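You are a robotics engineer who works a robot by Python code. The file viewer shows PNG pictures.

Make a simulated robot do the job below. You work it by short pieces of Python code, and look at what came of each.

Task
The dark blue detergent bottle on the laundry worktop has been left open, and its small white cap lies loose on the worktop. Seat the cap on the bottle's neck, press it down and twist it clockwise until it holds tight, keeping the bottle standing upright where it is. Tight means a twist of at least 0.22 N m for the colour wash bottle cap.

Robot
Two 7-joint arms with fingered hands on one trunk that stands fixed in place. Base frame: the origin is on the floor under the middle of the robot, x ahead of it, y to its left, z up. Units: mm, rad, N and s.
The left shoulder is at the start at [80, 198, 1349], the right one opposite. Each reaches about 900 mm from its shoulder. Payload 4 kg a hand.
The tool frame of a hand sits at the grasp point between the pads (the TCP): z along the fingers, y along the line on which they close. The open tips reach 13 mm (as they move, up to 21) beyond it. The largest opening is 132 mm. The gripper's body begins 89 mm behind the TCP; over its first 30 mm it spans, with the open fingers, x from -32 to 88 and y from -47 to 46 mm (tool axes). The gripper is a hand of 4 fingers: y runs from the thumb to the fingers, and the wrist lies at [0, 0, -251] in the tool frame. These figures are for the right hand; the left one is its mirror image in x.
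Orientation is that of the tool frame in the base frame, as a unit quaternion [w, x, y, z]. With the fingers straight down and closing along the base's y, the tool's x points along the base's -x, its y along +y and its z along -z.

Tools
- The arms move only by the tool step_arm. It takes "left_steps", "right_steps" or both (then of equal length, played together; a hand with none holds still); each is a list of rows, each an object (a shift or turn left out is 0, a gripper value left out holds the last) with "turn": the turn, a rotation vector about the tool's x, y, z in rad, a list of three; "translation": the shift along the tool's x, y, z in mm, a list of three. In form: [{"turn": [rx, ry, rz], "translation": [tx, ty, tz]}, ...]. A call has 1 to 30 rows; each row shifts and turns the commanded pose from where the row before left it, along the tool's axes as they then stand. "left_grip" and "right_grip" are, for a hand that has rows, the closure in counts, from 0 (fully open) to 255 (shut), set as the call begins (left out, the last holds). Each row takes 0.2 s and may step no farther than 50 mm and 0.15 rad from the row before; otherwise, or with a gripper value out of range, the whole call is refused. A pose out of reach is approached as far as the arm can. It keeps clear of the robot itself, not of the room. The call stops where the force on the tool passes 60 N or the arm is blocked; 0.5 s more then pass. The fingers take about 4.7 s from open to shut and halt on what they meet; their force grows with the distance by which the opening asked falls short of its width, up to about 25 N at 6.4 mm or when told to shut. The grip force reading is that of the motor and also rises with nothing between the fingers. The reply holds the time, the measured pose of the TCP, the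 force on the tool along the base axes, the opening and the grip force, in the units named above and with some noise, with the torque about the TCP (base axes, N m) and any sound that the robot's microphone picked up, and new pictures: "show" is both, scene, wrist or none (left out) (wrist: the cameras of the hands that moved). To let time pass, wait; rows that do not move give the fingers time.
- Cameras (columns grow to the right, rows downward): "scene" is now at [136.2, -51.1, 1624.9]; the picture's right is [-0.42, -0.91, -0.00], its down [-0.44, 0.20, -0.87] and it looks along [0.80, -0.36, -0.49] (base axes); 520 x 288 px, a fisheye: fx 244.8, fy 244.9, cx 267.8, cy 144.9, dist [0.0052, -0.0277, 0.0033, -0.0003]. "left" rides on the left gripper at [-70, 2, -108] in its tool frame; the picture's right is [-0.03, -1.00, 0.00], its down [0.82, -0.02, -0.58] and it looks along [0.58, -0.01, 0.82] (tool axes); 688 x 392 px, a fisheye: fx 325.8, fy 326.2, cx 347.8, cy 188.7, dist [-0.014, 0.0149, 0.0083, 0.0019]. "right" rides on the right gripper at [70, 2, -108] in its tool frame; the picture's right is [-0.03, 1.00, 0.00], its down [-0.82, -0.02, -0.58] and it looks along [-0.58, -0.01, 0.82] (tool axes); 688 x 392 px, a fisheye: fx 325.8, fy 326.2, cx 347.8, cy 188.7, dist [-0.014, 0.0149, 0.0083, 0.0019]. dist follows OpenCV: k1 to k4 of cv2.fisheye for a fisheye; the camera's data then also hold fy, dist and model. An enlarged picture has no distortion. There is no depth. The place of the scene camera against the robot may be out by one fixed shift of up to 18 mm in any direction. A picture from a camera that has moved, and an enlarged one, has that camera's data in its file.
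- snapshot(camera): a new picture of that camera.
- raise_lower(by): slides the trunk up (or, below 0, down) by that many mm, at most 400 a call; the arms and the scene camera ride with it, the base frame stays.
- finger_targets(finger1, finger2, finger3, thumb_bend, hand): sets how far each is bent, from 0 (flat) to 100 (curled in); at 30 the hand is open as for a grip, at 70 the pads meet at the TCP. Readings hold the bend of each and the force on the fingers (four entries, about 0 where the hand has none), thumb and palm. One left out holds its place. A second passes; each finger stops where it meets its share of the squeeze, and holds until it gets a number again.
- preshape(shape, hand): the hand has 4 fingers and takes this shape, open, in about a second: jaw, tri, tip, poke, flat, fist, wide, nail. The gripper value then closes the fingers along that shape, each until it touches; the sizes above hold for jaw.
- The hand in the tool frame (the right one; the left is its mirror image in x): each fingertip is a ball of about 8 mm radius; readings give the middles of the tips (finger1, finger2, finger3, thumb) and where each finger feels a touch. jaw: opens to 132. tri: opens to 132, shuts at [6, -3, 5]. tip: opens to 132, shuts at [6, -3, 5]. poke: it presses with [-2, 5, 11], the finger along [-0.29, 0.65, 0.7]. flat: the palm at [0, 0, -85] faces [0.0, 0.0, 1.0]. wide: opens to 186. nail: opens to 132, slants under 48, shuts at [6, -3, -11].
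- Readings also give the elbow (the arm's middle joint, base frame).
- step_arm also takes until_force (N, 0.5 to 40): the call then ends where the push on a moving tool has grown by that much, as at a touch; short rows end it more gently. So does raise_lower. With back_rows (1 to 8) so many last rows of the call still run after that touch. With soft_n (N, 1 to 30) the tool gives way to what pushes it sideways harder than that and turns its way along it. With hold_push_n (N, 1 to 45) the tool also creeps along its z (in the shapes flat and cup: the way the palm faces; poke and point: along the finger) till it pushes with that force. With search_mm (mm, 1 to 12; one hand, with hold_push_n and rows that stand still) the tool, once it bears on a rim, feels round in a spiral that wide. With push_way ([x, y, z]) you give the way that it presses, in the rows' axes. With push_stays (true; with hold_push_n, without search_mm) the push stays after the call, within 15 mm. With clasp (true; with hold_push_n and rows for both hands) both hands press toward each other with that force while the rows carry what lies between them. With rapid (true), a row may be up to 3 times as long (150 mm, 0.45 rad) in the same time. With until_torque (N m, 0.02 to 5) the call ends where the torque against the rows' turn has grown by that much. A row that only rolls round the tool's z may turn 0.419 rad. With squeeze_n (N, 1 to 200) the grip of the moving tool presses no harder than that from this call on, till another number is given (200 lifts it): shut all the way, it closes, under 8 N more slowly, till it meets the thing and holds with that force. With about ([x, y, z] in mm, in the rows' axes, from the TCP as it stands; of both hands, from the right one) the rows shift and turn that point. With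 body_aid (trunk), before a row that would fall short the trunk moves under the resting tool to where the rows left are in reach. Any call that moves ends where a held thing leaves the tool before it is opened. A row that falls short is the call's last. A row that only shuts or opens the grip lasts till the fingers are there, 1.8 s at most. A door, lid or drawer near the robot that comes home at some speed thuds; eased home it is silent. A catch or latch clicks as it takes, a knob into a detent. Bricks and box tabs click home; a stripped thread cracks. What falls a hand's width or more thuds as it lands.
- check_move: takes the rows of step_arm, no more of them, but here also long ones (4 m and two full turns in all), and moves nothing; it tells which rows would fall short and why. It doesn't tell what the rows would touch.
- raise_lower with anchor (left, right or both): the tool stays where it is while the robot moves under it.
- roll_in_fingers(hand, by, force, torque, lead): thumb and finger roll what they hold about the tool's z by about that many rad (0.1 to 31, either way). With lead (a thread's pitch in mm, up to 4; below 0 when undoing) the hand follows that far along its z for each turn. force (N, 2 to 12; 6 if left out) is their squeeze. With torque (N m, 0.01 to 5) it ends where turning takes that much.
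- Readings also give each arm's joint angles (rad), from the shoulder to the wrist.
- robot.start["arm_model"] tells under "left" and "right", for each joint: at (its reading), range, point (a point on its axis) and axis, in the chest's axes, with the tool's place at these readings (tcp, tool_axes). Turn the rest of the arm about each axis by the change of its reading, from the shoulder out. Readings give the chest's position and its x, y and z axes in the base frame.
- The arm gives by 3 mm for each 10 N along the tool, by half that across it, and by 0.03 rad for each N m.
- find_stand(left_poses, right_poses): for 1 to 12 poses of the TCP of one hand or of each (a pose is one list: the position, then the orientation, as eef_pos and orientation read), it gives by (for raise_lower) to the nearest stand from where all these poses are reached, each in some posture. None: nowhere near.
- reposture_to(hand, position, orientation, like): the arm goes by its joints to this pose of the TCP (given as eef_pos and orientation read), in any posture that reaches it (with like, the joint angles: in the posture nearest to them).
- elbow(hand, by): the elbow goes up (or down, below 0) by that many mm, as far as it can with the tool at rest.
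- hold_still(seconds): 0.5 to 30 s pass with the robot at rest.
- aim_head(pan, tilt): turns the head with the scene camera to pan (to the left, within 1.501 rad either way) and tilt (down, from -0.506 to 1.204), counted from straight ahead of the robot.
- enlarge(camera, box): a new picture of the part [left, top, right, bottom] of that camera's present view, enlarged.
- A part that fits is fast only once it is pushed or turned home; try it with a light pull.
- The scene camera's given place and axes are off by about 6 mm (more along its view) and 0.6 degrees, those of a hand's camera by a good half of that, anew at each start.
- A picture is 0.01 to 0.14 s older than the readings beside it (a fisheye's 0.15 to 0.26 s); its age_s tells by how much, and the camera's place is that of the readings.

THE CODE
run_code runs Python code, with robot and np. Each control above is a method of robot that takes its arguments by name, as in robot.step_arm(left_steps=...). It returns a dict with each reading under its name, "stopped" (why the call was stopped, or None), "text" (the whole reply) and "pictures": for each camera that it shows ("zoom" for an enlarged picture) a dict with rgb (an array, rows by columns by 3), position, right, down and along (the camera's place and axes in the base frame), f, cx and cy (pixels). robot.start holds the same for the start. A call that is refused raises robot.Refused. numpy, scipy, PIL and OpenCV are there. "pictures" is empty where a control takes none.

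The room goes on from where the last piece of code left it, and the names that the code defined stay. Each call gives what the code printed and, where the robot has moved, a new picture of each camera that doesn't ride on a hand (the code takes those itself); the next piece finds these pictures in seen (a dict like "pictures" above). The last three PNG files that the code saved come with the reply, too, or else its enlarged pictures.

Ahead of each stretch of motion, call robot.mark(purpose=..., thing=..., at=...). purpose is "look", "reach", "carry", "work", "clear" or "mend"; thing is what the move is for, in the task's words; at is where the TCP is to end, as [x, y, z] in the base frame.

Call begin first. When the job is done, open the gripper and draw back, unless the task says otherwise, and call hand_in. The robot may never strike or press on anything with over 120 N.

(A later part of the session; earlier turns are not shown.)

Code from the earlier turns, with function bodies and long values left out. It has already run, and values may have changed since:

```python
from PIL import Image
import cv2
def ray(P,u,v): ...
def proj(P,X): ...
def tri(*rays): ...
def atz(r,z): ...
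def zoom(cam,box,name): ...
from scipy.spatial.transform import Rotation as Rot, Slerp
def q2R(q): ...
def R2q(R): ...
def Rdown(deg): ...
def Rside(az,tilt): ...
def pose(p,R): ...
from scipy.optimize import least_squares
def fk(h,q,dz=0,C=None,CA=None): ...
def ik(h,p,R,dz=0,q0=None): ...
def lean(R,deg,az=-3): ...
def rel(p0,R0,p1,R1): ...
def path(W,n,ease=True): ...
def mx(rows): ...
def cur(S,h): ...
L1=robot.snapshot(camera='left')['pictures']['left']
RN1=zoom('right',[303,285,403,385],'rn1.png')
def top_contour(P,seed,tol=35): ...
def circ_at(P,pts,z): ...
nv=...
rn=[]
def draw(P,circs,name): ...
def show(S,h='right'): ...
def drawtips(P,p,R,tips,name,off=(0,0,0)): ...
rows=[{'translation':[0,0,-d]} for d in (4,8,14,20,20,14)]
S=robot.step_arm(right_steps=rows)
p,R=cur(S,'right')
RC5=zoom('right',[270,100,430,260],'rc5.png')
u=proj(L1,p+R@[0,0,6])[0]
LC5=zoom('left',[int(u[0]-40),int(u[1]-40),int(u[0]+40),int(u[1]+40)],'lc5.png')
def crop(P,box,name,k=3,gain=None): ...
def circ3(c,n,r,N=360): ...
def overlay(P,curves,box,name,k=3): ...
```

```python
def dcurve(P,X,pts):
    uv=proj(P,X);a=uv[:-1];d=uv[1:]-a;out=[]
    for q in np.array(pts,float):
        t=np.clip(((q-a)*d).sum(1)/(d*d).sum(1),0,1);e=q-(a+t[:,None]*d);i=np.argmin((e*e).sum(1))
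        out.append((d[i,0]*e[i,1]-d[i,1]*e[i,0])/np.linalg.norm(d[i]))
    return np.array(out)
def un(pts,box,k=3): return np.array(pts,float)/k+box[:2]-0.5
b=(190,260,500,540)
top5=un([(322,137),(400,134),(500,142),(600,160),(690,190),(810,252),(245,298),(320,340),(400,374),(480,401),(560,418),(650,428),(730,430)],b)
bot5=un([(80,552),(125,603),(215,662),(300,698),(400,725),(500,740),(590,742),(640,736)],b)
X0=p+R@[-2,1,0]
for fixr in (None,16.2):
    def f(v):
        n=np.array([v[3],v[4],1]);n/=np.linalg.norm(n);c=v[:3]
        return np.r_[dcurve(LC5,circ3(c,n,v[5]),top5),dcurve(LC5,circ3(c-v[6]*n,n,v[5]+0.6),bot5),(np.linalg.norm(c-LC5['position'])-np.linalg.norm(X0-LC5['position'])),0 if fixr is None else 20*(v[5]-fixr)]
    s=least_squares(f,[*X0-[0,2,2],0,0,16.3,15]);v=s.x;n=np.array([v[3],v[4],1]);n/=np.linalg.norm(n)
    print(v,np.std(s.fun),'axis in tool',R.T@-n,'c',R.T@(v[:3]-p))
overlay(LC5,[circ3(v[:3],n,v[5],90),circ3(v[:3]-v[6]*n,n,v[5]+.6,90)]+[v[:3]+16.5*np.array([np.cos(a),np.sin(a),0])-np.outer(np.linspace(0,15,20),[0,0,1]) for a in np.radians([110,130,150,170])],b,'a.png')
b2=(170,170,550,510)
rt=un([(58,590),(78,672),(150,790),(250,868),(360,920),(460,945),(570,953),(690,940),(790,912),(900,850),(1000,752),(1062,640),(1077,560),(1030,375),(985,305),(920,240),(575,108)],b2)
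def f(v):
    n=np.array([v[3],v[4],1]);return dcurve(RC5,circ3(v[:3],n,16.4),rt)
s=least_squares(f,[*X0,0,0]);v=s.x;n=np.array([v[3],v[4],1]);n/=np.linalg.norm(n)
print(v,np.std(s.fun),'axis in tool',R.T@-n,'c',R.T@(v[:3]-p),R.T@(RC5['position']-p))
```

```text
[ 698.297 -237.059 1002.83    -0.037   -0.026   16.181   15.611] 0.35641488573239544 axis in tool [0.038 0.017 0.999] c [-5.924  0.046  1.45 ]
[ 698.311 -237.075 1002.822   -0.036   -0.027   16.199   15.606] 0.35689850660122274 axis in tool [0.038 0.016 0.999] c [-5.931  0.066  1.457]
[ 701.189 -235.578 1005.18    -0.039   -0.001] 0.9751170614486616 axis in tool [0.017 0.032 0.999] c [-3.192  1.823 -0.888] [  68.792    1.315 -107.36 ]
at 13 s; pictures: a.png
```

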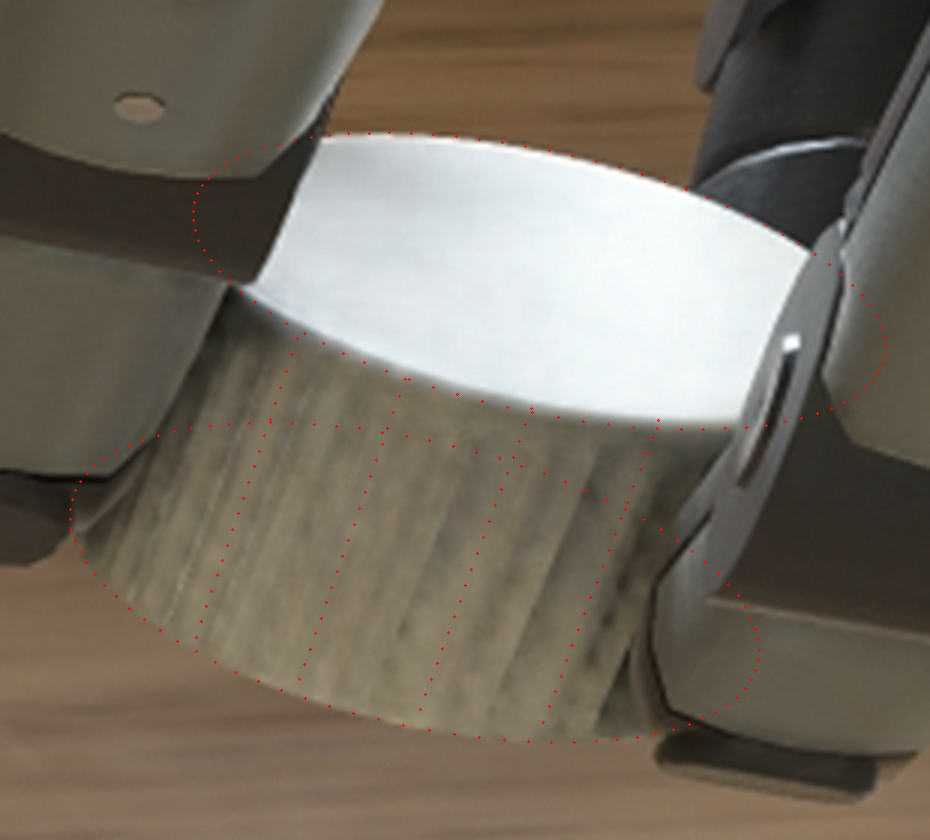

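```python
Rg=Rside(-22,5);B=np.array([639.5,-325,1000.])
p,R=cur(S,'right');pL,RL=cur(S,'left')
WR=[(p,R),([700,-233,1080],Rdown(85)),([692,-246,1150],Rdown(140)),([668,-283,1167],Rdown(195)),([643,-322,1165],Rdown(257))]
WL=[(pL,RL),([520,-190,1020],Rside(-18,6)),(B-115*Rg[:,2],Rg)]
rrows,pp,rr=path(WR,26);lrows,lp,lr=path(WL,18);lrows=[{}]*8+lrows
print(mx(rrows));print(pp)
print(robot.check_move(right_steps=rrows,left_steps=lrows)['text'])
ax=np.array([0.04,0.02,1]);ax/=np.linalg.norm(ax)
Rc=Rot.align_vectors([[0,0,1]],[ax])[0].as_matrix()
capb=np.array([-1.8,1.6,14.2])
def tool_for(capbottom,yaw):
    Rt=Rdown(yaw)@Rc;return np.array(capbottom,float)-Rt@capb,Rt
W=WR+[tool_for([643,-322,1140],345),tool_for([643,-322,1117],345)]+[tool_for([643,-322,1115],y) for y in range(315,14,-30)]
rows=[rel(*W[i],*W[i+1]) for i in range(len(W)-1)]
lw=WL+[(B,Rg)];lr_=[{}]*2+[rel(*lw[i],*lw[i+1]) for i in range(3)];lr_+=[{}]*(len(rows)-len(lr_))
print(len(rows),robot.check_move(right_steps=rows,left_steps=lr_)['text'])
```

```text
(np.float64(25.855319109619767), np.float64(0.14255428550474808))
[[ 701.2   -231.9   1004.3  ]
 [ 701.135 -231.92  1014.583]
 [ 700.935 -232.07  1034.699]
 [ 700.518 -232.473 1060.548]
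 [ 699.995 -233.005 1080.13 ]
 [ 699.338 -233.829 1094.992]
 [ 698.488 -235.133 1108.554]
 [ 697.448 -236.858 1120.65 ]
 [ 696.226 -238.944 1131.113]
 [ 694.824 -241.334 1139.776]
 [ 693.249 -243.969 1146.47 ]
 [ 691.47  -246.844 1151.109]
 [ 688.923 -250.829 1155.   ]
 [ 685.6   -255.96  1158.561]
 [ 681.756 -261.862 1161.661]
 [ 677.644 -268.163 1164.17 ]
 [ 673.519 -274.491 1165.957]
 [ 669.634 -280.472 1166.892]
 [ 666.152 -285.868 1166.999]
 [ 662.76  -291.136 1166.983]
 [ 659.402 -296.359 1166.925]
 [ 656.078 -301.536 1166.797]
 [ 652.791 -306.665 1166.572]
 [ 649.541 -311.745 1166.222]
 [ 646.33  -316.775 1165.72 ]
 [ 644.105 -320.265 1165.264]
 [ 643.    -322.    1165.   ]]
every row is in reach
left fingertips at the last pose, as now bent (base frame): [[567.0, -218.0, 1028.0], [565.0, -217.0, 992.0], [509.0, -354.0, 992.0], [512.0, -355.0, 1028.0]]
right fingertips at the last pose, as now bent (base frame): [[630.0, -337.0, 1161.0], [630.0, -300.0, 1160.0], [659.0, -307.0, 1160.0], [641.0, -341.0, 1162.0]]
17 every row is in reach
left fingertips at the last pose, as now bent (base frame): [[673.0, -261.0, 1018.0], [671.0, -260.0, 982.0], [615.0, -397.0, 982.0], [618.0, -398.0, 1018.0]]
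right fingertips at the last pose, as now bent (base frame): [[663.0, -321.0, 1123.0], [630.0, -339.0, 1123.0], [622.0, -310.0, 1124.0], [661.0, -310.0, 1125.0]]
at 13 s; pictures: scene
```

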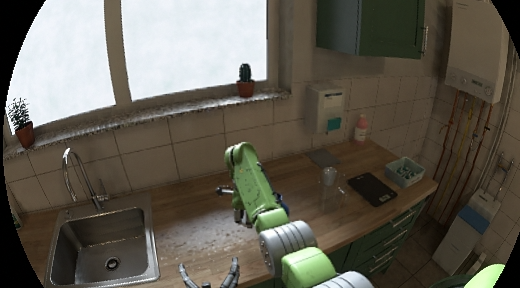

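```python
WR=[(p,R),([700,-233,1080],Rdown(90)),([692,-246,1148],Rdown(160)),([664,-288,1164],Rdown(245))]
rrows,pp,rr=path(WR,25);lrows,lp,lr=path(WL,18);lrows=[{}]*7+lrows
print(mx(rrows))
S=robot.step_arm(right_steps=rrows,left_steps=lrows);show(S,'both');S6=S
R6=robot.snapshot(camera='right')['pictures']['right'];L6=robot.snapshot(camera='left')['pictures']['left']
Image.fromarray(R6['rgb']).save('r6.png');Image.fromarray(L6['rgb']).save('l6.png')
u=proj(R6,[643,-322,1127])[0]
RN6=zoom('right',[int(u[0]-60),max(0,int(u[1]-60)),int(u[0]+60),int(u[1]+60)],'rn6.png')
```

```text
(np.float64(22.290014701579253), np.float64(0.13965868475352378))
t 19.2 stopped None
left_eef_pos: [533.6, -284.5, 1011.0]
left_orientation: [0.664, 0.141, 0.724, -0.127]
left_wrist_force: [0.4, -0.6, -1.0]
left_torque: [-0.01, 0.03, -0.02]
left_finger_gap: 131.7
left_grip_force: 0.1
left_shape: jaw
left_bend: [30.0, 30.0, 30.0, 30.0]
left_finger forces: [0.0, 0.0, 0.0, 0.1, 0.0, 0.0]
left_fingertips: [[-18.1, 74.2, 4.6], [18.1, 74.4, 5.4], [18.4, -74.2, 4.7], [-17.7, -73.9, 5.3]]
left_joint angles: [-1.058, 0.19, 0.267, 1.208, 1.606, 0.812, -0.464]
left_elbow: [146.5, 74.1, 1041.2]
right_eef_pos: [662.9, -287.8, 1162.4]
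right_orientation: [0.003, -0.537, 0.844, 0.002]
right_wrist_force: [0.0, -1.0, -0.5]
right_torque: [0.01, 0.0, -0.01]
right_finger_gap: 7.2
right_grip_force: 10.5
right_shape: jaw
right_bend: [71.0, 66.0, 66.0, 72.0]
right_finger forces: [14.0, 10.6, 13.0, 0.0, 0.0, 0.0]
right_fingertips: [[17.7, 6.4, 2.8], [-17.7, 15.1, 4.4], [-17.4, -14.1, 4.7], [19.2, -4.6, 2.8]]
right_touch: [[16.2, 4.2, 4.2], [-14.8, 11.5, 3.5], [-15.0, -10.4, 5.2], -]
right_joint angles: [0.154, 0.976, 0.864, 0.15, 2.059, 2.63, -0.803]
right_elbow: [367.4, -243.0, 1326.0]
left joints allow a turn about the tool's z of: [3.142, -3.491]
right joints allow a turn about the tool's z of: [4.014, -2.269]
trunk travel left (down, up): [-754.0, 86.0]
chest position: [3.6, -2.1, 1341.2]
rn6.png 4.92 times; it has an f, cx and cy of its own (688, 688, 3)
at 19 s; pictures: scene, r6.png, l6.png, rn6.png
```

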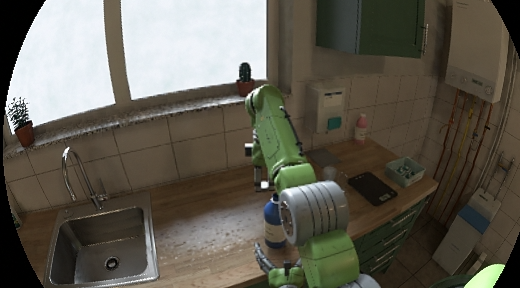

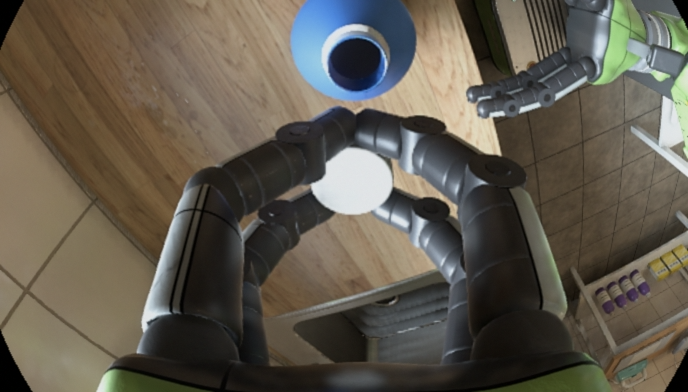

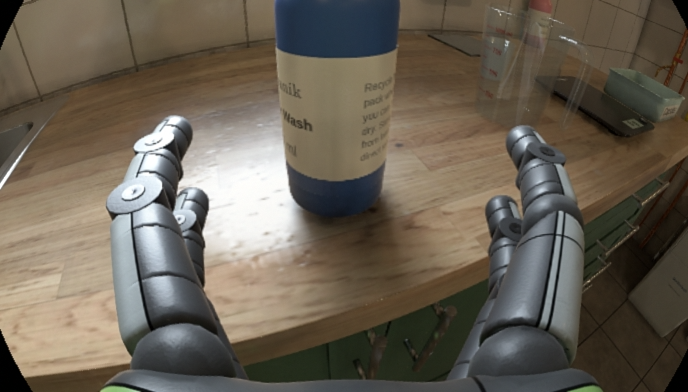

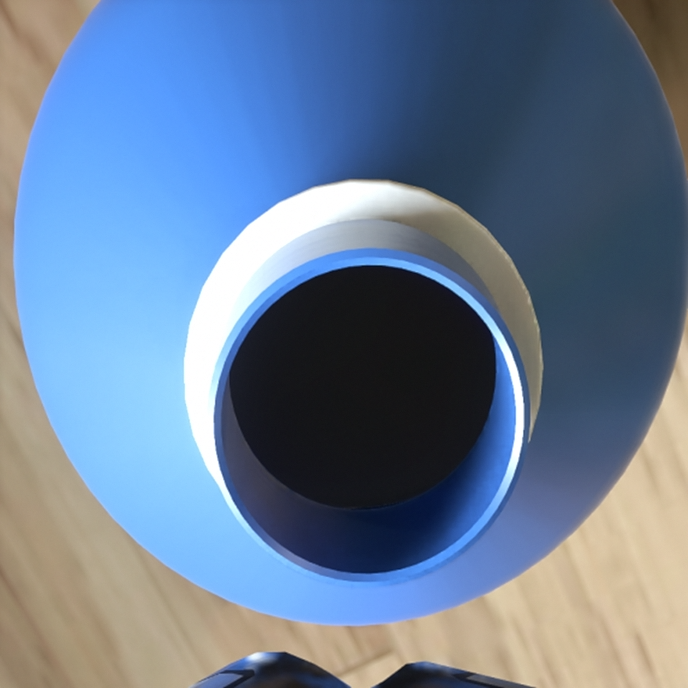

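```python
n6=[(214,415),(226,347),(264,290),(315,259),(372,248),(430,260),(482,295),(518,350),(531,420),(517,487),(480,539),(430,572),(372,583),(315,572),(263,538),(227,483)]
col6=[(184,372),(196,298),(240,232),(300,191),(362,180),(425,191),(490,235),(530,300),(543,368),(533,430),(195,440),(215,480)]
for z in (1124,1126,1128): print(z,circ_at(RN6,n6,z),circ_at(RN6,col6,z-16.5))
X,r,e=circ_at(RN6,n6,1126);d=X-RN6['position'];r6=(RN6['position'],d/np.linalg.norm(d));print(tri(r6,rn[0]))
p,R=cur(S,'right');print(R.T@(RN6['position']-p))
draw(RN6,[(X,r)],'a.png')
LB6=zoom('left',[230,0,450,220],'lb6.png')
RC6=zoom('right',[270,100,430,260],'rc6.png')
```

```text
1124 (array([ 643.369, -315.395, 1124.   ]), np.float64(14.043244322434346), np.float64(0.14308902623040773)) (array([ 643.842, -315.463, 1107.5  ]), np.float64(17.28295963070178), np.float64(0.07825449813827404))
1126 (array([ 643.206, -315.871, 1126.   ]), np.float64(13.853178039653248), np.float64(0.1411458086493295)) (array([ 643.69, -315.89, 1109.5 ]), np.float64(17.072484208005296), np.float64(0.07730062209053842))
1128 (array([ 643.043, -316.346, 1128.   ]), np.float64(13.663109296675653), np.float64(0.13920281089751257)) (array([ 643.537, -316.317, 1111.5  ]), np.float64(16.862007628390074), np.float64(0.07634678290467593))
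(array([ 643.944, -317.146, 1128.978]), [1.1328354860223535, 1.1328354860221124])
[  69.393    2.077 -109.803]
lb6.png 2.63 times; it has an f, cx and cy of its own (688, 688, 3)
rc6.png 4.10 times; it has an f, cx and cy of its own (688, 688, 3)
at 19 s; pictures: a.png, lb6.png, rc6.png
```

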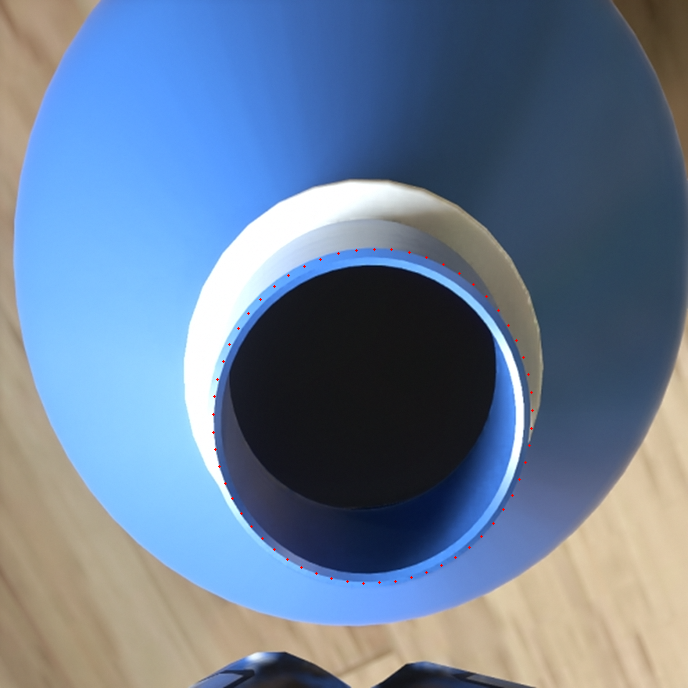

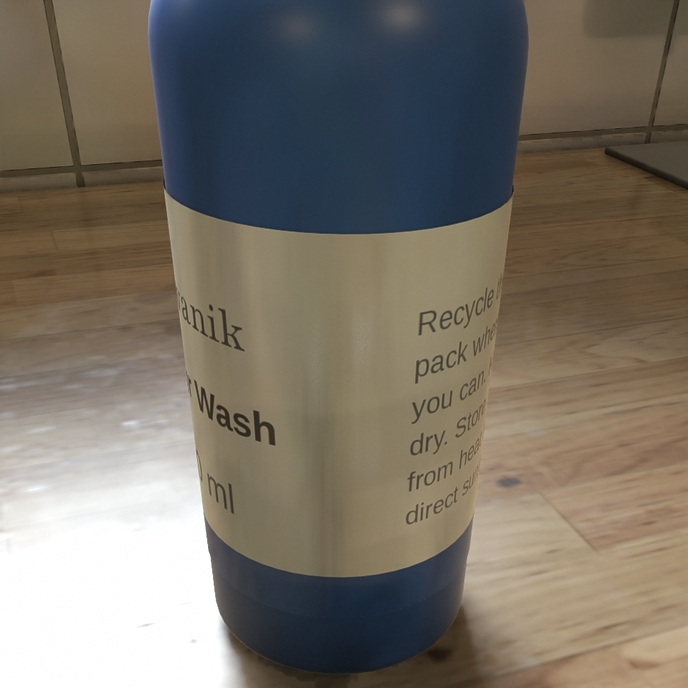

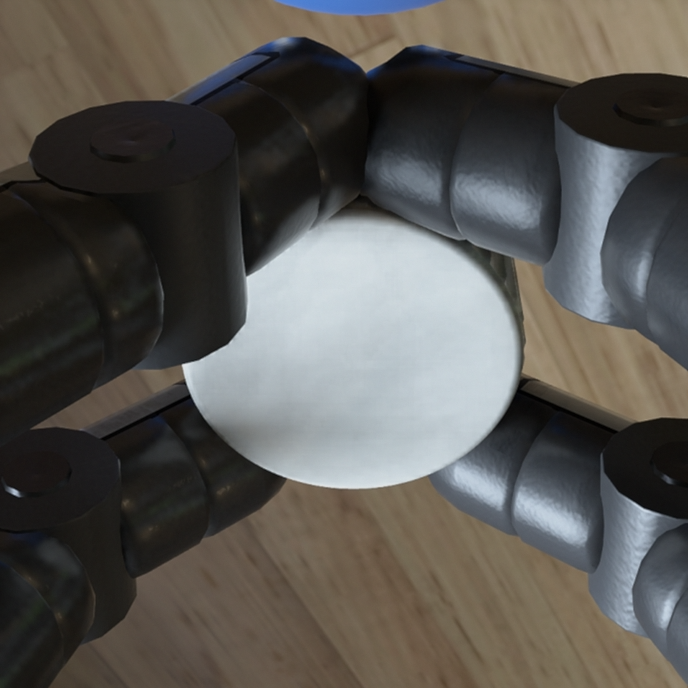

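```python
pL,RL=cur(S,'left')
def az_(P,u): d=ray(P,*u)[1];return np.arctan2(d[1],d[0])
al=[az_(LB6,u) for u in [(152,90),(160,160),(207,545),(215,595)]];ar=[az_(LB6,u) for u in [(524,95),(516,165),(469,545),(462,597)]]
print(np.degrees(al),np.degrees(ar))
am=(np.mean(al)+np.mean(ar))/2;ha=(np.mean(al)-np.mean(ar))/2
for rb in (40,41,42):
    Xb=LB6['position']+rb/np.sin(ha)*np.array([np.cos(am),np.sin(am),0]);Xb[2]=1000;print(rb,Xb,RL.T@(Xb-pL))
print(RL.T@(LB6['position']-pL))
drawtips(L6,pL,RL,[[-18,74,5],[18,74,5],[18,-74,5],[-18,-74,5]],'a.png')
ZS6=zoom('scene',[235,160,305,230],'zs6.png')
print(circ_at(RN6,[(14,240),(32,370),(100,500),(200,587),(350,626),(500,587),(610,495),(670,385),(30,130),(98,3),(612,3),(675,120)],1058))
```

```text
[-9.51  -9.469 -9.387 -9.53 ] [-30.958 -30.986 -30.91  -30.847]
40 [ 642.015 -320.515 1000.   ] [  1.068   6.915 114.556]
41 [ 647.058 -322.371 1000.   ] [  0.602   7.071 119.906]
42 [ 652.101 -324.226 1000.   ] [  0.135   7.227 125.257]
[ -70.531    0.971 -107.353]
[[169.865 132.467]]
[[188.733 201.013]]
[[499.154 207.069]]
[[521.08  140.047]]
zs6.png 7.01 times; it has an f, cx and cy of its own (520, 520, 3)
(array([ 644.28, -314.33, 1058.  ]), np.float64(41.25253289097458), np.float64(0.16167030082801437))
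at 19 s; pictures: a.png, zs6.png
```

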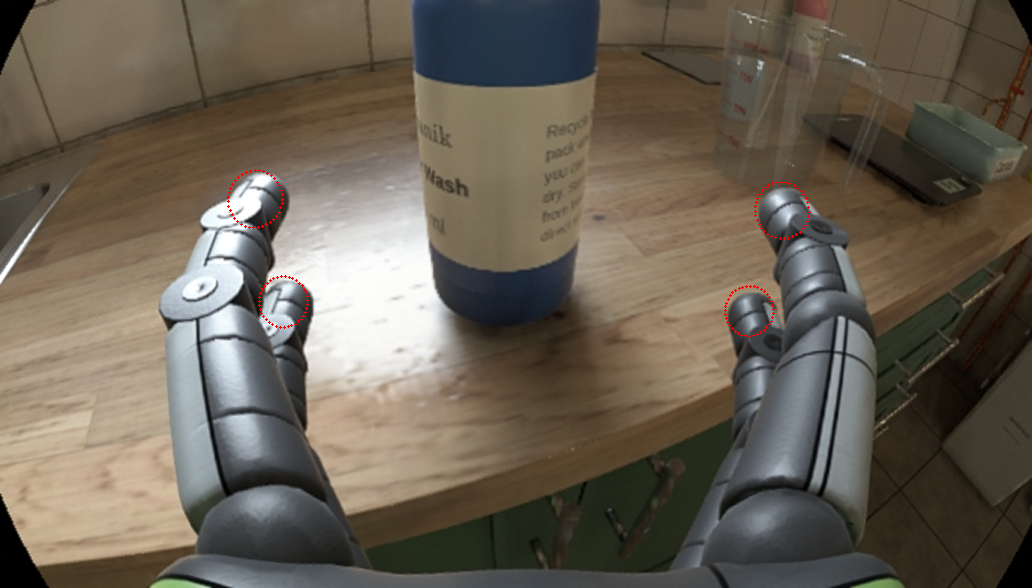

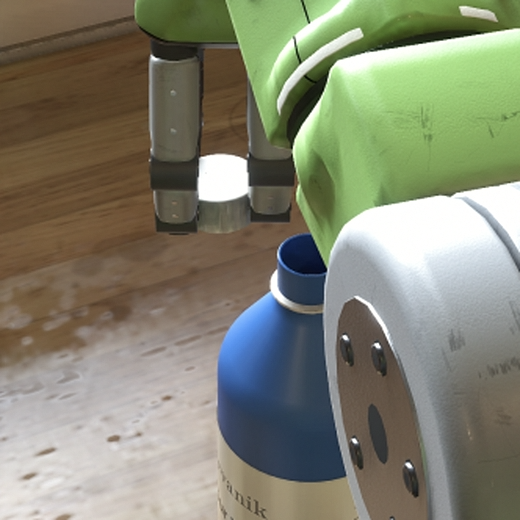

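```python
p,R=cur(S,'right');pL,RL=cur(S,'left')
capb=np.array([-1.8,1.2,14.2])
rrows,_,_=path([(p,R),tool_for([643.5,-318,1142],357)],16)
lrows,_,_=path([(pL,RL),(pL+RL@[0,6,50],RL),(pL+RL@[0,7.5,113],RL)],12);lrows+=[{}]*4
print(mx(rrows));c=robot.check_move(right_steps=rrows,left_steps=lrows)['text'];print(c)
if c.startswith('every'):
    robot.mark(purpose='carry',thing='small white cap',at=[644,-318,1156])
    S=robot.step_arm(right_steps=rrows,left_steps=lrows,left_grip=50);show(S,'both');S7=S
    L7=robot.snapshot(camera='left')['pictures']['left'];Image.fromarray(L7['rgb']).save('l7.png')
    RN7=zoom('right',[260,50,440,230],'rn7.png')
    ZS7=zoom('scene',[240,160,310,230],'zs7.png')
```

```text
(np.float64(2.449309042634675), np.float64(0.13873061790533853))
every row is in reach
left fingertips at the last pose, as now bent (base frame): [[675.0, -253.0, 1018.0], [672.0, -252.0, 982.0], [616.0, -389.0, 982.0], [619.0, -390.0, 1018.0]]
right fingertips at the last pose, as now bent (base frame): [[663.0, -324.0, 1154.0], [627.0, -330.0, 1154.0], [628.0, -301.0, 1154.0], [665.0, -313.0, 1154.0]]
t 22.8 stopped None
left_eef_pos: [640.5, -320.9, 1000.8]
left_orientation: [0.664, 0.141, 0.724, -0.127]
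left_wrist_force: [-0.5, 0.5, -0.5]
left_torque: [0.05, 0.02, 0.01]
left_finger_gap: 103.2
left_grip_force: 0.0
left_shape: jaw
left_bend: [38.0, 38.0, 38.0, 39.0]
left_finger forces: [0.1, 0.0, 0.1, 0.0, 0.0, 0.0]
left_fingertips: [[-18.0, 61.2, 5.7], [17.6, 61.2, 4.3], [18.2, -61.2, 5.2], [-17.8, -61.3, 4.8]]
left_joint angles: [-0.915, 0.651, 0.028, 0.759, 1.351, 0.618, -0.04]
left_elbow: [223.1, 10.1, 1098.9]
right_eef_pos: [645.5, -318.3, 1158.2]
right_orientation: [-0.008, 0.999, -0.026, -0.022]
right_wrist_force: [0.0, 0.5, -0.1]
right_torque: [-0.02, 0.0, 0.05]
right_finger_gap: 7.3
right_grip_force: 10.4
right_shape: jaw
right_bend: [71.0, 66.0, 66.0, 71.0]
right_finger forces: [14.5, 10.7, 13.5, 0.0, 0.0, 0.1]
right_fingertips: [[17.7, 6.4, 2.8], [-17.7, 15.1, 4.4], [-17.4, -14.1, 4.7], [19.2, -4.6, 2.8]]
right_touch: [[15.0, 4.2, 3.7], [-14.9, 10.4, 4.0], [-14.6, -9.8, 5.8], -]
right_joint angles: [0.209, 0.976, 0.895, 0.082, 2.039, 2.655, -2.834]
right_elbow: [362.6, -257.9, 1333.7]
left joints allow a turn about the tool's z of: [3.316, -2.967]
right joints allow a turn about the tool's z of: [5.934, -0.175]
trunk travel left (down, up): [-754.0, 86.0]
chest position: [3.4, -3.5, 1341.5]
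rn7.png 3.48 times; it has an f, cx and cy of its own (688, 688, 3)
zs7.png 6.98 times; it has an f, cx and cy of its own (520, 520, 3)
at 23 s; pictures: scene, l7.png, rn7.png, zs7.png
```

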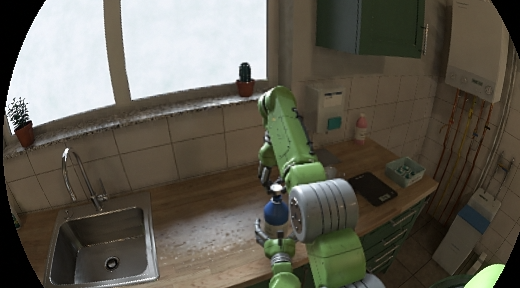

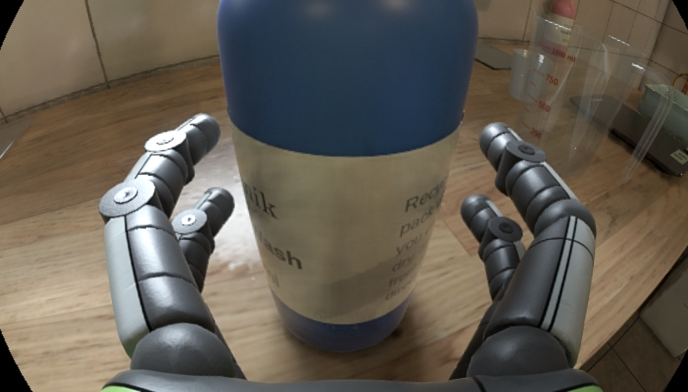

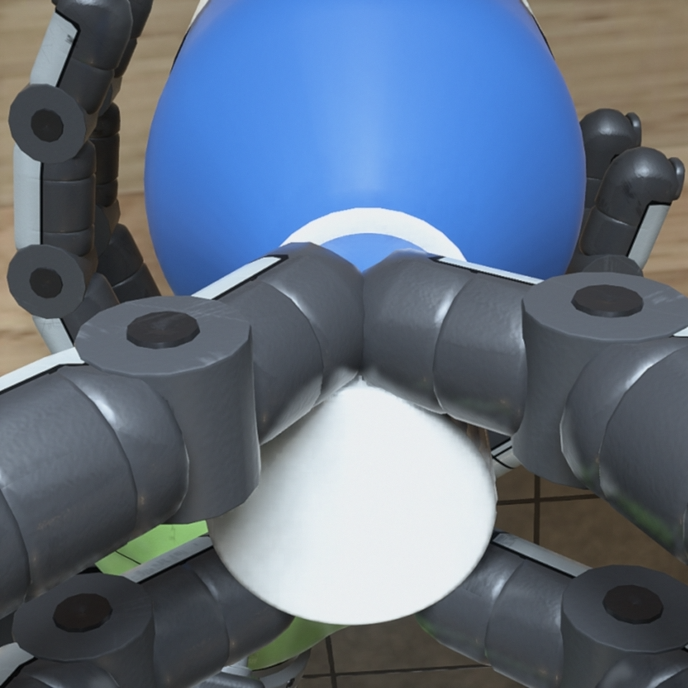

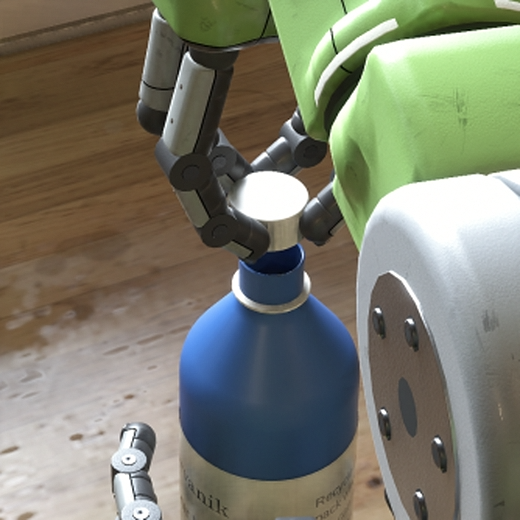

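```python
pL,RL=cur(S,'left')
al=[az_(L7,u) for u in [(222,70),(228,108),(244,195),(262,260)]];ar=[az_(L7,u) for u in [(472,70),(464,110),(441,195),(423,260)]]
am=(np.mean(al)+np.mean(ar))/2;ha=(np.mean(al)-np.mean(ar))/2
Xb=L7['position']+40/np.sin(ha)*np.array([np.cos(am),np.sin(am),0]);Xb[2]=1000;tb=RL.T@(Xb-pL);print(np.degrees(al),np.degrees(ar),Xb,tb,RL.T@(L7['position']-pL))
robot.mark(purpose='reach',thing='dark blue detergent bottle',at=[641,-320,1000])
S=robot.step_arm(left_steps=[{'translation':[0,1.0,0]}]+[{}]*9,left_grip=255,squeeze_n=12);show(S,'both');S8=S
L8=robot.snapshot(camera='left')['pictures']['left'];Image.fromarray(L8['rgb']).save('l8.png')
RN8=zoom('right',[260,50,440,230],'rn8.png')
ZS8=zoom('scene',[240,160,310,230],'zs8.png')
```

```text
[0.673 0.723 1.18  0.984] [-44.44  -44.486 -44.049 -44.3  ] [ 642.783 -319.303 1000.   ] [0.672 2.33  1.589] [ -69.579    2.322 -109.005]
t 25.0 stopped None
left_eef_pos: [641.7, -319.0, 999.0]
left_orientation: [0.664, 0.141, 0.723, -0.127]
left_wrist_force: [0.7, 0.7, -0.1]
left_mean force: [0.24, -0.04, 0.01]
left_torque: [-0.01, -0.02, 0.05]
left_finger_gap: 70.9
left_grip_force: 11.9
left_shape: jaw
left_bend: [48.0, 48.0, 49.0, 49.0]
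left_finger forces: [9.3, 9.4, 8.9, 0.1, 9.9, 0.1]
left_fingertips: [[-17.3, 44.9, 5.5], [17.6, 44.1, 5.1], [17.7, -43.4, 5.2], [-18.0, -43.8, 4.5]]
left_touch: [[-18.4, 39.8, 6.3], [17.5, 39.8, 6.6], [18.2, -37.7, 3.7], [-17.2, -38.4, 3.6]]
left_joint angles: [-0.913, 0.646, 0.031, 0.763, 1.354, 0.616, -0.045]
left_elbow: [223.3, 13.5, 1099.0]
right_eef_pos: [645.6, -318.0, 1158.2]
right_orientation: [-0.008, 0.999, -0.027, -0.022]
right_wrist_force: [-0.4, -0.8, 0.8]
right_mean force: [-0.06, -0.02, -0.25]
right_torque: [-0.02, -0.01, -0.01]
right_finger_gap: 7.3
right_grip_force: 10.4
right_shape: jaw
right_bend: [71.0, 66.0, 66.0, 71.0]
right_finger forces: [14.6, 10.7, 13.4, 0.0, 0.0, 0.1]
right_fingertips: [[17.7, 6.4, 2.8], [-17.7, 15.1, 4.4], [-17.4, -14.1, 4.7], [19.2, -4.6, 2.8]]
right_touch: [[15.0, 5.1, 4.7], [-15.0, 11.5, 3.8], [-15.1, -9.7, 5.5], -]
right_joint angles: [0.209, 0.976, 0.895, 0.082, 2.039, 2.655, -2.833]
right_elbow: [362.6, -257.9, 1333.7]
left joints allow a turn about the tool's z of: [3.316, -2.967]
trunk travel left (down, up): [-754.0, 86.0]
chest position: [3.5, -3.3, 1341.5]
rn8.png 3.48 times; it has an f, cx and cy of its own (688, 688, 3)
zs8.png 6.98 times; it has an f, cx and cy of its own (520, 520, 3)
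at 25 s; pictures: scene, l8.png, rn8.png, zs8.png
```

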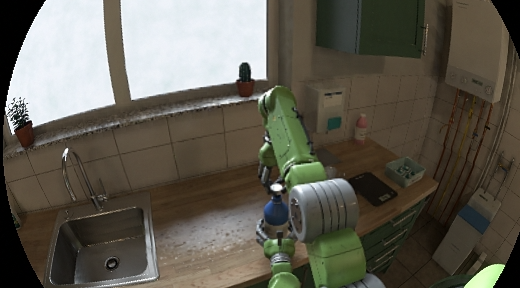

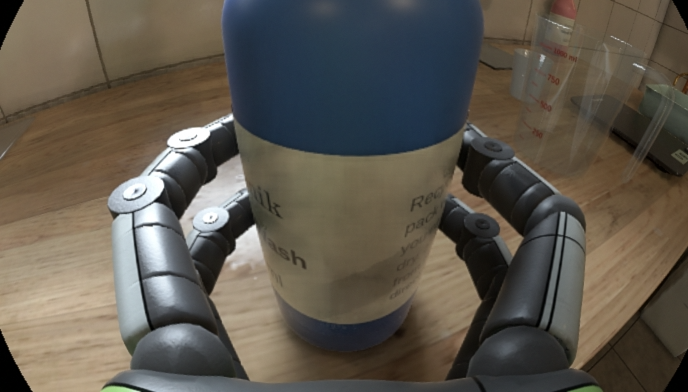

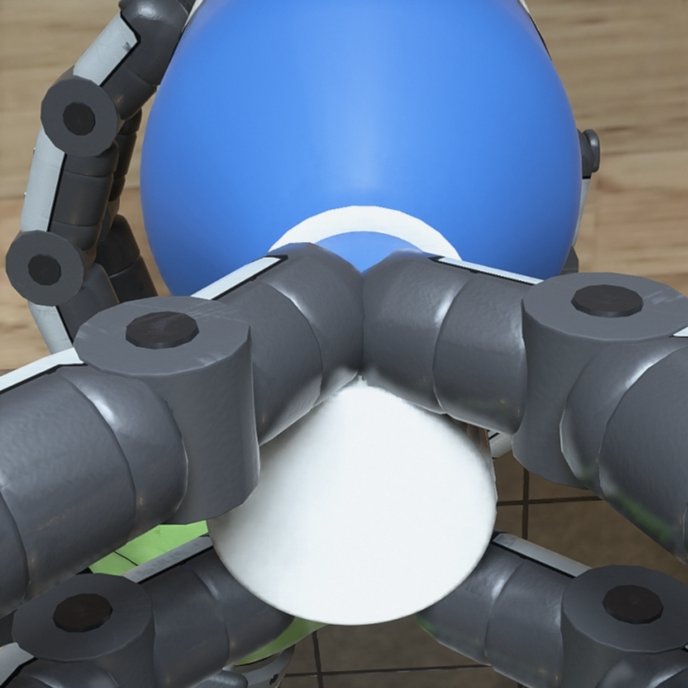

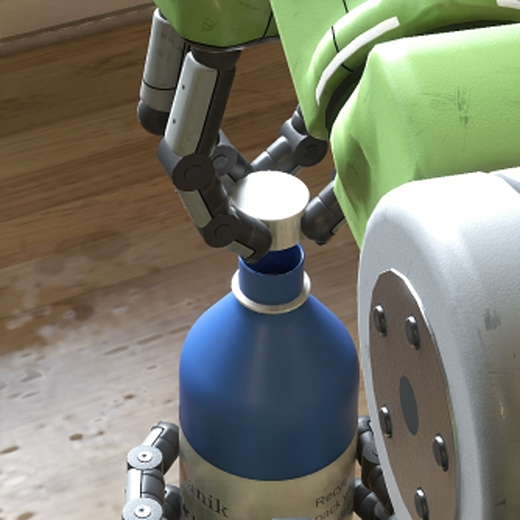

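```python
zs=[robot.enlarge(camera='scene',box=[259,176,295,212])['pictures']['zoom'] for i in range(4)]
ZS9=dict(zs[0]);ZS9['rgb']=np.mean([z['rgb'] for z in zs],0).astype(np.uint8)
bs=(130,70,390,410);crop(ZS9,bs,'a.png')
br=(190,180,520,640);crop(RN8,br,'b.png',2)
```

```text
at 25 s; pictures: a.png, b.png
```

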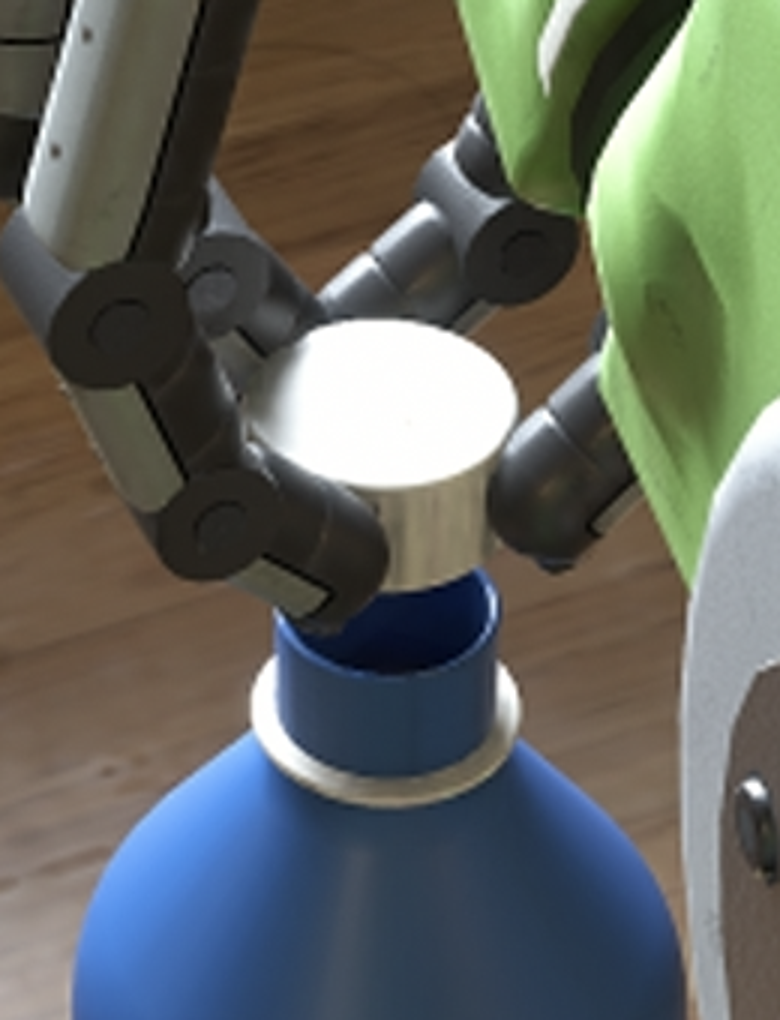

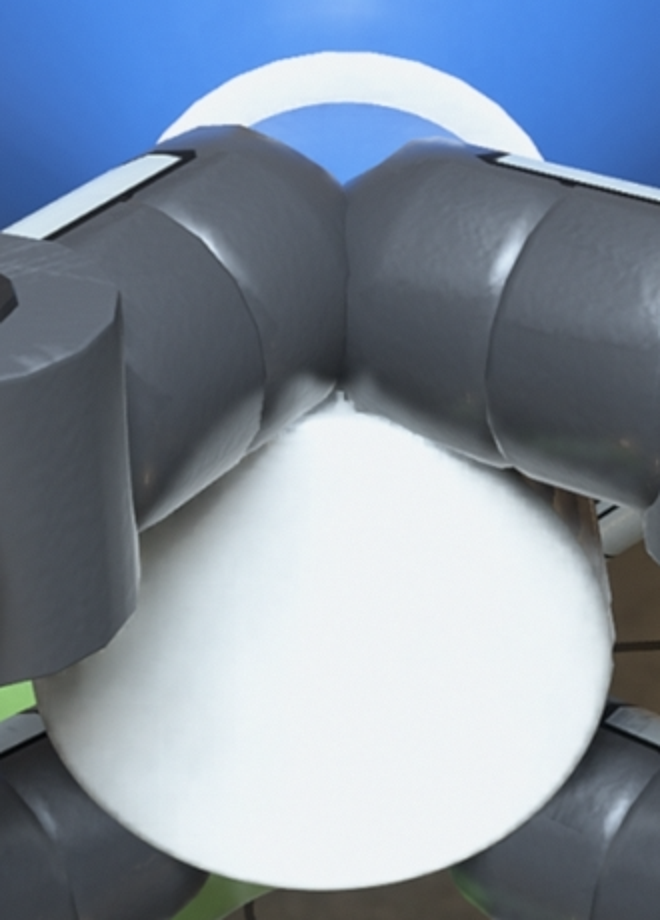

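```python
Z=np.array([0,0,1.])
# neck shape from the first right view
X,r,_=circ_at(*nv[0],1128);print('neck r',r)
j1=[(215,250),(260,220),(338,206),(420,221),(462,250)];co1=[(176,268),(190,228),(240,192),(336,172),(430,188),(485,223),(502,265)]
s=least_squares(lambda v:np.r_[dcurve(RN1,circ3(X-v[0]*Z,Z,r),j1),dcurve(RN1,circ3(X-v[1]*Z,Z,v[2]),co1)],[15.5,17,17]);print(s.x,np.std(s.fun));dj,dc,rc=s.x;rnk=r
s_top=un([(255,385),(285,345),(330,324),(385,318),(445,328),(495,358),(518,405),(500,450),(455,478),(385,490),(320,480),(275,455)],bs)
s_bot=un([(388,592),(425,588),(460,577),(488,560)],bs)
s_nk=un([(275,612),(295,645),(335,668),(388,677),(440,668),(480,643),(501,605),(488,570)],bs)
s_col=un([(251,710),(268,755),(315,793),(388,808),(455,793),(503,755),(522,708),(508,672),(268,665)],bs)
r_top=un([(35,690),(55,752),(110,822),(200,871),(270,886),(335,890),(400,882),(470,858),(540,806),(590,735),(612,665),(590,562),(548,495),(345,408)],br,2)
r_col=un([(160,140),(200,98),(260,65),(340,51),(420,62),(490,102),(540,155)],br,2)
r_j=un([(255,123),(295,108),(345,102),(400,112),(450,135)],br,2)
p,R=cur(S,'right')
def f(v):
    C=v[:3];n=np.array([v[3],v[4],1]);n/=np.linalg.norm(n);N=v[5:8];o=v[8:10]
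    return np.r_[dcurve(ZS9,circ3(C,n,16.4),s_top+o)*2,dcurve(ZS9,circ3(C-15.5*n,n,16.8),s_bot+o)*2,dcurve(ZS9,circ3(N,Z,rnk),s_nk+o)*2,dcurve(ZS9,circ3(N-dc*Z,Z,rc),s_col+o)*2,
      dcurve(RN8,circ3(C,n,16.4),r_top),dcurve(RN8,circ3(N-dc*Z,Z,rc),r_col),dcurve(RN8,circ3(N-dj*Z,Z,rnk),r_j)]
C=p+R@[-2.4,1,-1.2];o=proj(ZS9,C)[0]-un([(383,404)],bs)[0]
s=least_squares(f,[*C,0,0,644,-318,1128,*o]);v=s.x;n=np.array([v[3],v[4],1]);n/=np.linalg.norm(n)
print(v,np.std(s.fun));print('cap bottom - neck',v[:3]-15.5*n-v[5:8],'cap top in tool',R.T@(v[:3]-p),'axis',R.T@-n,'cam',R.T@(RN8['position']-p))
print(np.sqrt(np.diag(np.linalg.inv(s.jac.T@s.jac)))*np.std(s.fun))
cv=[circ3(v[:3],n,16.4,70),circ3(v[:3]-15.5*n,n,16.8,70),circ3(v[5:8],Z,rnk,70),circ3(v[5:8]-dc*Z,Z,rc,70)]
Zo=dict(ZS9);Zo['cx']-=v[8];Zo['cy']-=v[9]
overlay(Zo,cv,bs,'a.png');overlay(RN8,cv,br,'b.png',2);V8=v
```

```text
neck r 13.878554653325834
[15.256 16.944 16.853] 0.8006943891150297
[ 644.917 -319.188 1162.174    0.004    0.013  644.017 -320.395 1129.918   19.251  -21.753] 1.990222805152901
cap bottom - neck [ 0.838  1.004 16.757] cap top in tool [-0.795  1.164 -3.96 ] axis [0.041 0.028 0.999] cam [  70.437    1.661 -108.472]
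[0.447 0.1   0.56  0.01  0.013 0.301 0.141 0.729 0.551 1.906]
at 25 s; pictures: a.png, b.png
```

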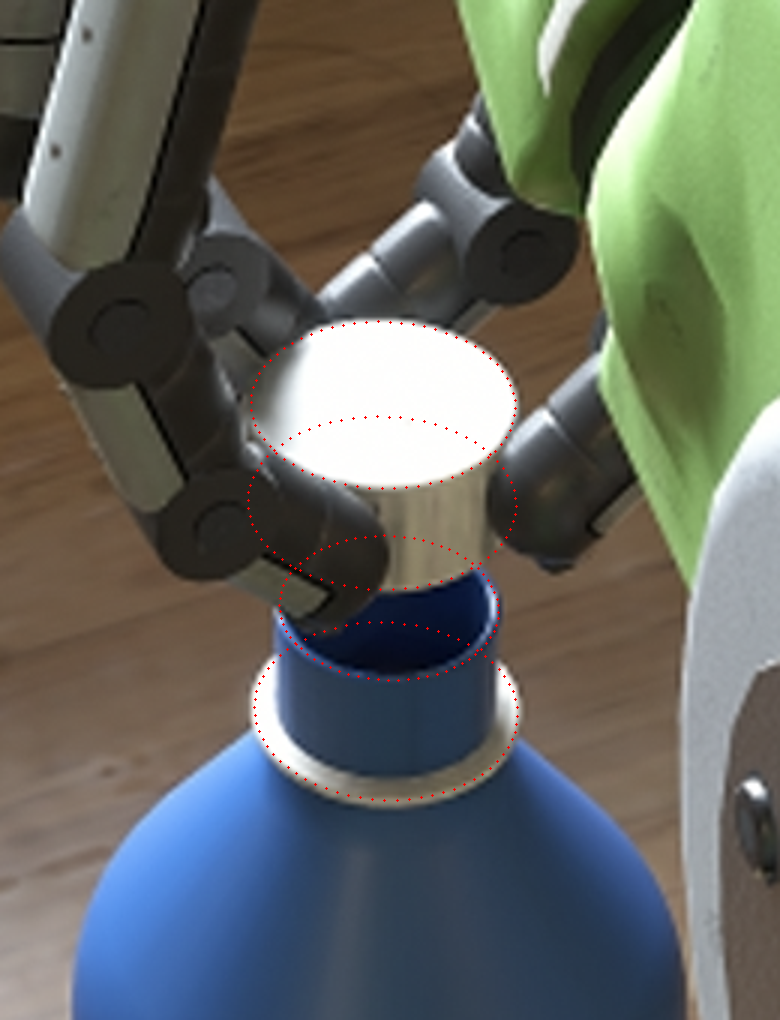

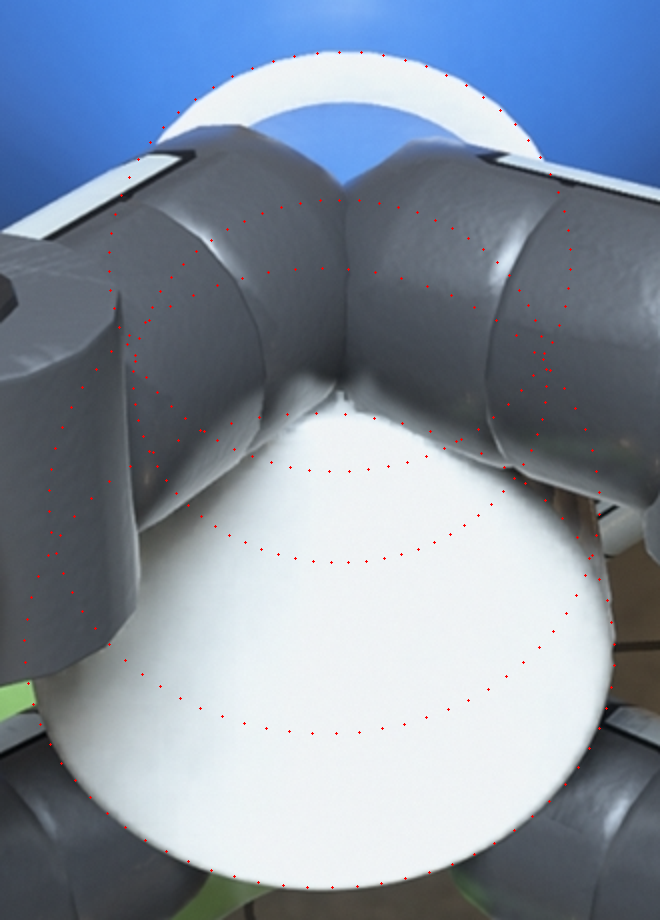

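```python
p,R=cur(S,'right')
ds=[[-0.2,-0.35,-4],[-0.2,-0.35,-4.5],[-0.2,-0.3,-4],[0,0,-2.5]]+[[0,0,-1.2]]*13
rows=[{'translation':[float(x) for x in R.T@np.array(d)]} for d in ds]
robot.mark(purpose='carry',thing='small white cap',at=[645,-319,1132])
S=robot.step_arm(right_steps=rows,until_force=3);show(S,'both');S9=S
def look(tag):
    zs=[robot.enlarge(camera='scene',box=[259,180,295,216])['pictures']['zoom'] for i in range(3)]
    P=dict(zs[0]);P['rgb']=np.mean([z['rgb'] for z in zs],0).astype(np.uint8);crop(P,bs,f's{tag}.png')
    return P,zoom('right',[260,70,440,250],f'r{tag}.png')
ZS10,RN10=look(10)
```

```text
t 27.3 stopped stopped in row 9 (right hand): the force on the tool changed by as much as was asked; the commanded pose now lies on the row's line, as far along as the tool got
left_eef_pos: [641.6, -319.0, 999.0]
left_orientation: [0.664, 0.14, 0.724, -0.126]
left_wrist_force: [-0.2, 0.2, -0.2]
left_torque: [0.01, 0.03, 0.01]
left_finger_gap: 70.4
left_grip_force: 12.3
left_shape: jaw
left_bend: [48.0, 48.0, 49.0, 49.0]
left_finger forces: [9.9, 10.0, 9.7, 0.0, 10.2, 0.0]
left_fingertips: [[-17.3, 44.9, 5.5], [17.6, 44.1, 5.1], [17.7, -43.4, 5.2], [-18.0, -43.8, 4.5]]
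left_touch: [[-18.9, 39.5, 5.9], [18.0, 38.6, 6.2], [18.3, -37.7, 4.0], [-18.2, -37.6, 2.0]]
left_joint angles: [-0.913, 0.646, 0.03, 0.763, 1.353, 0.616, -0.042]
left_elbow: [223.3, 13.5, 1099.0]
right_eef_pos: [646.2, -317.1, 1141.8]
right_orientation: [-0.008, 0.999, -0.027, -0.022]
right_wrist_force: [-1.1, 0.7, 0.6]
right_torque: [0.01, 0.0, -0.01]
right_finger_gap: 7.8
right_grip_force: 14.2
right_shape: jaw
right_bend: [71.0, 66.0, 67.0, 71.0]
right_finger forces: [19.9, 14.2, 17.2, 0.0, 0.0, 0.0]
right_fingertips: [[17.7, 6.4, 2.8], [-17.7, 15.1, 4.4], [-17.4, -14.1, 4.7], [19.2, -4.6, 2.8]]
right_touch: [[15.2, 4.2, 4.2], [-15.0, 11.1, 4.3], [-14.6, -10.8, 5.0], -]
right_joint angles: [0.209, 0.925, 0.897, 0.124, 2.058, 2.632, -2.813]
right_elbow: [360.0, -256.3, 1316.7]
right joints allow a turn about the tool's z of: [5.934, -0.175]
trunk travel left (down, up): [-751.0, 89.0]
chest position: [3.3, -3.3, 1341.5]
stopped in row 9 (right hand): the force on the tool changed by as much as was asked; the commanded pose now lies on the row's line, as far along as the tool got
r10.png 3.54 times; it has an f, cx and cy of its own (688, 688, 3)
at 27 s; pictures: scene, s10.png, r10.png
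```

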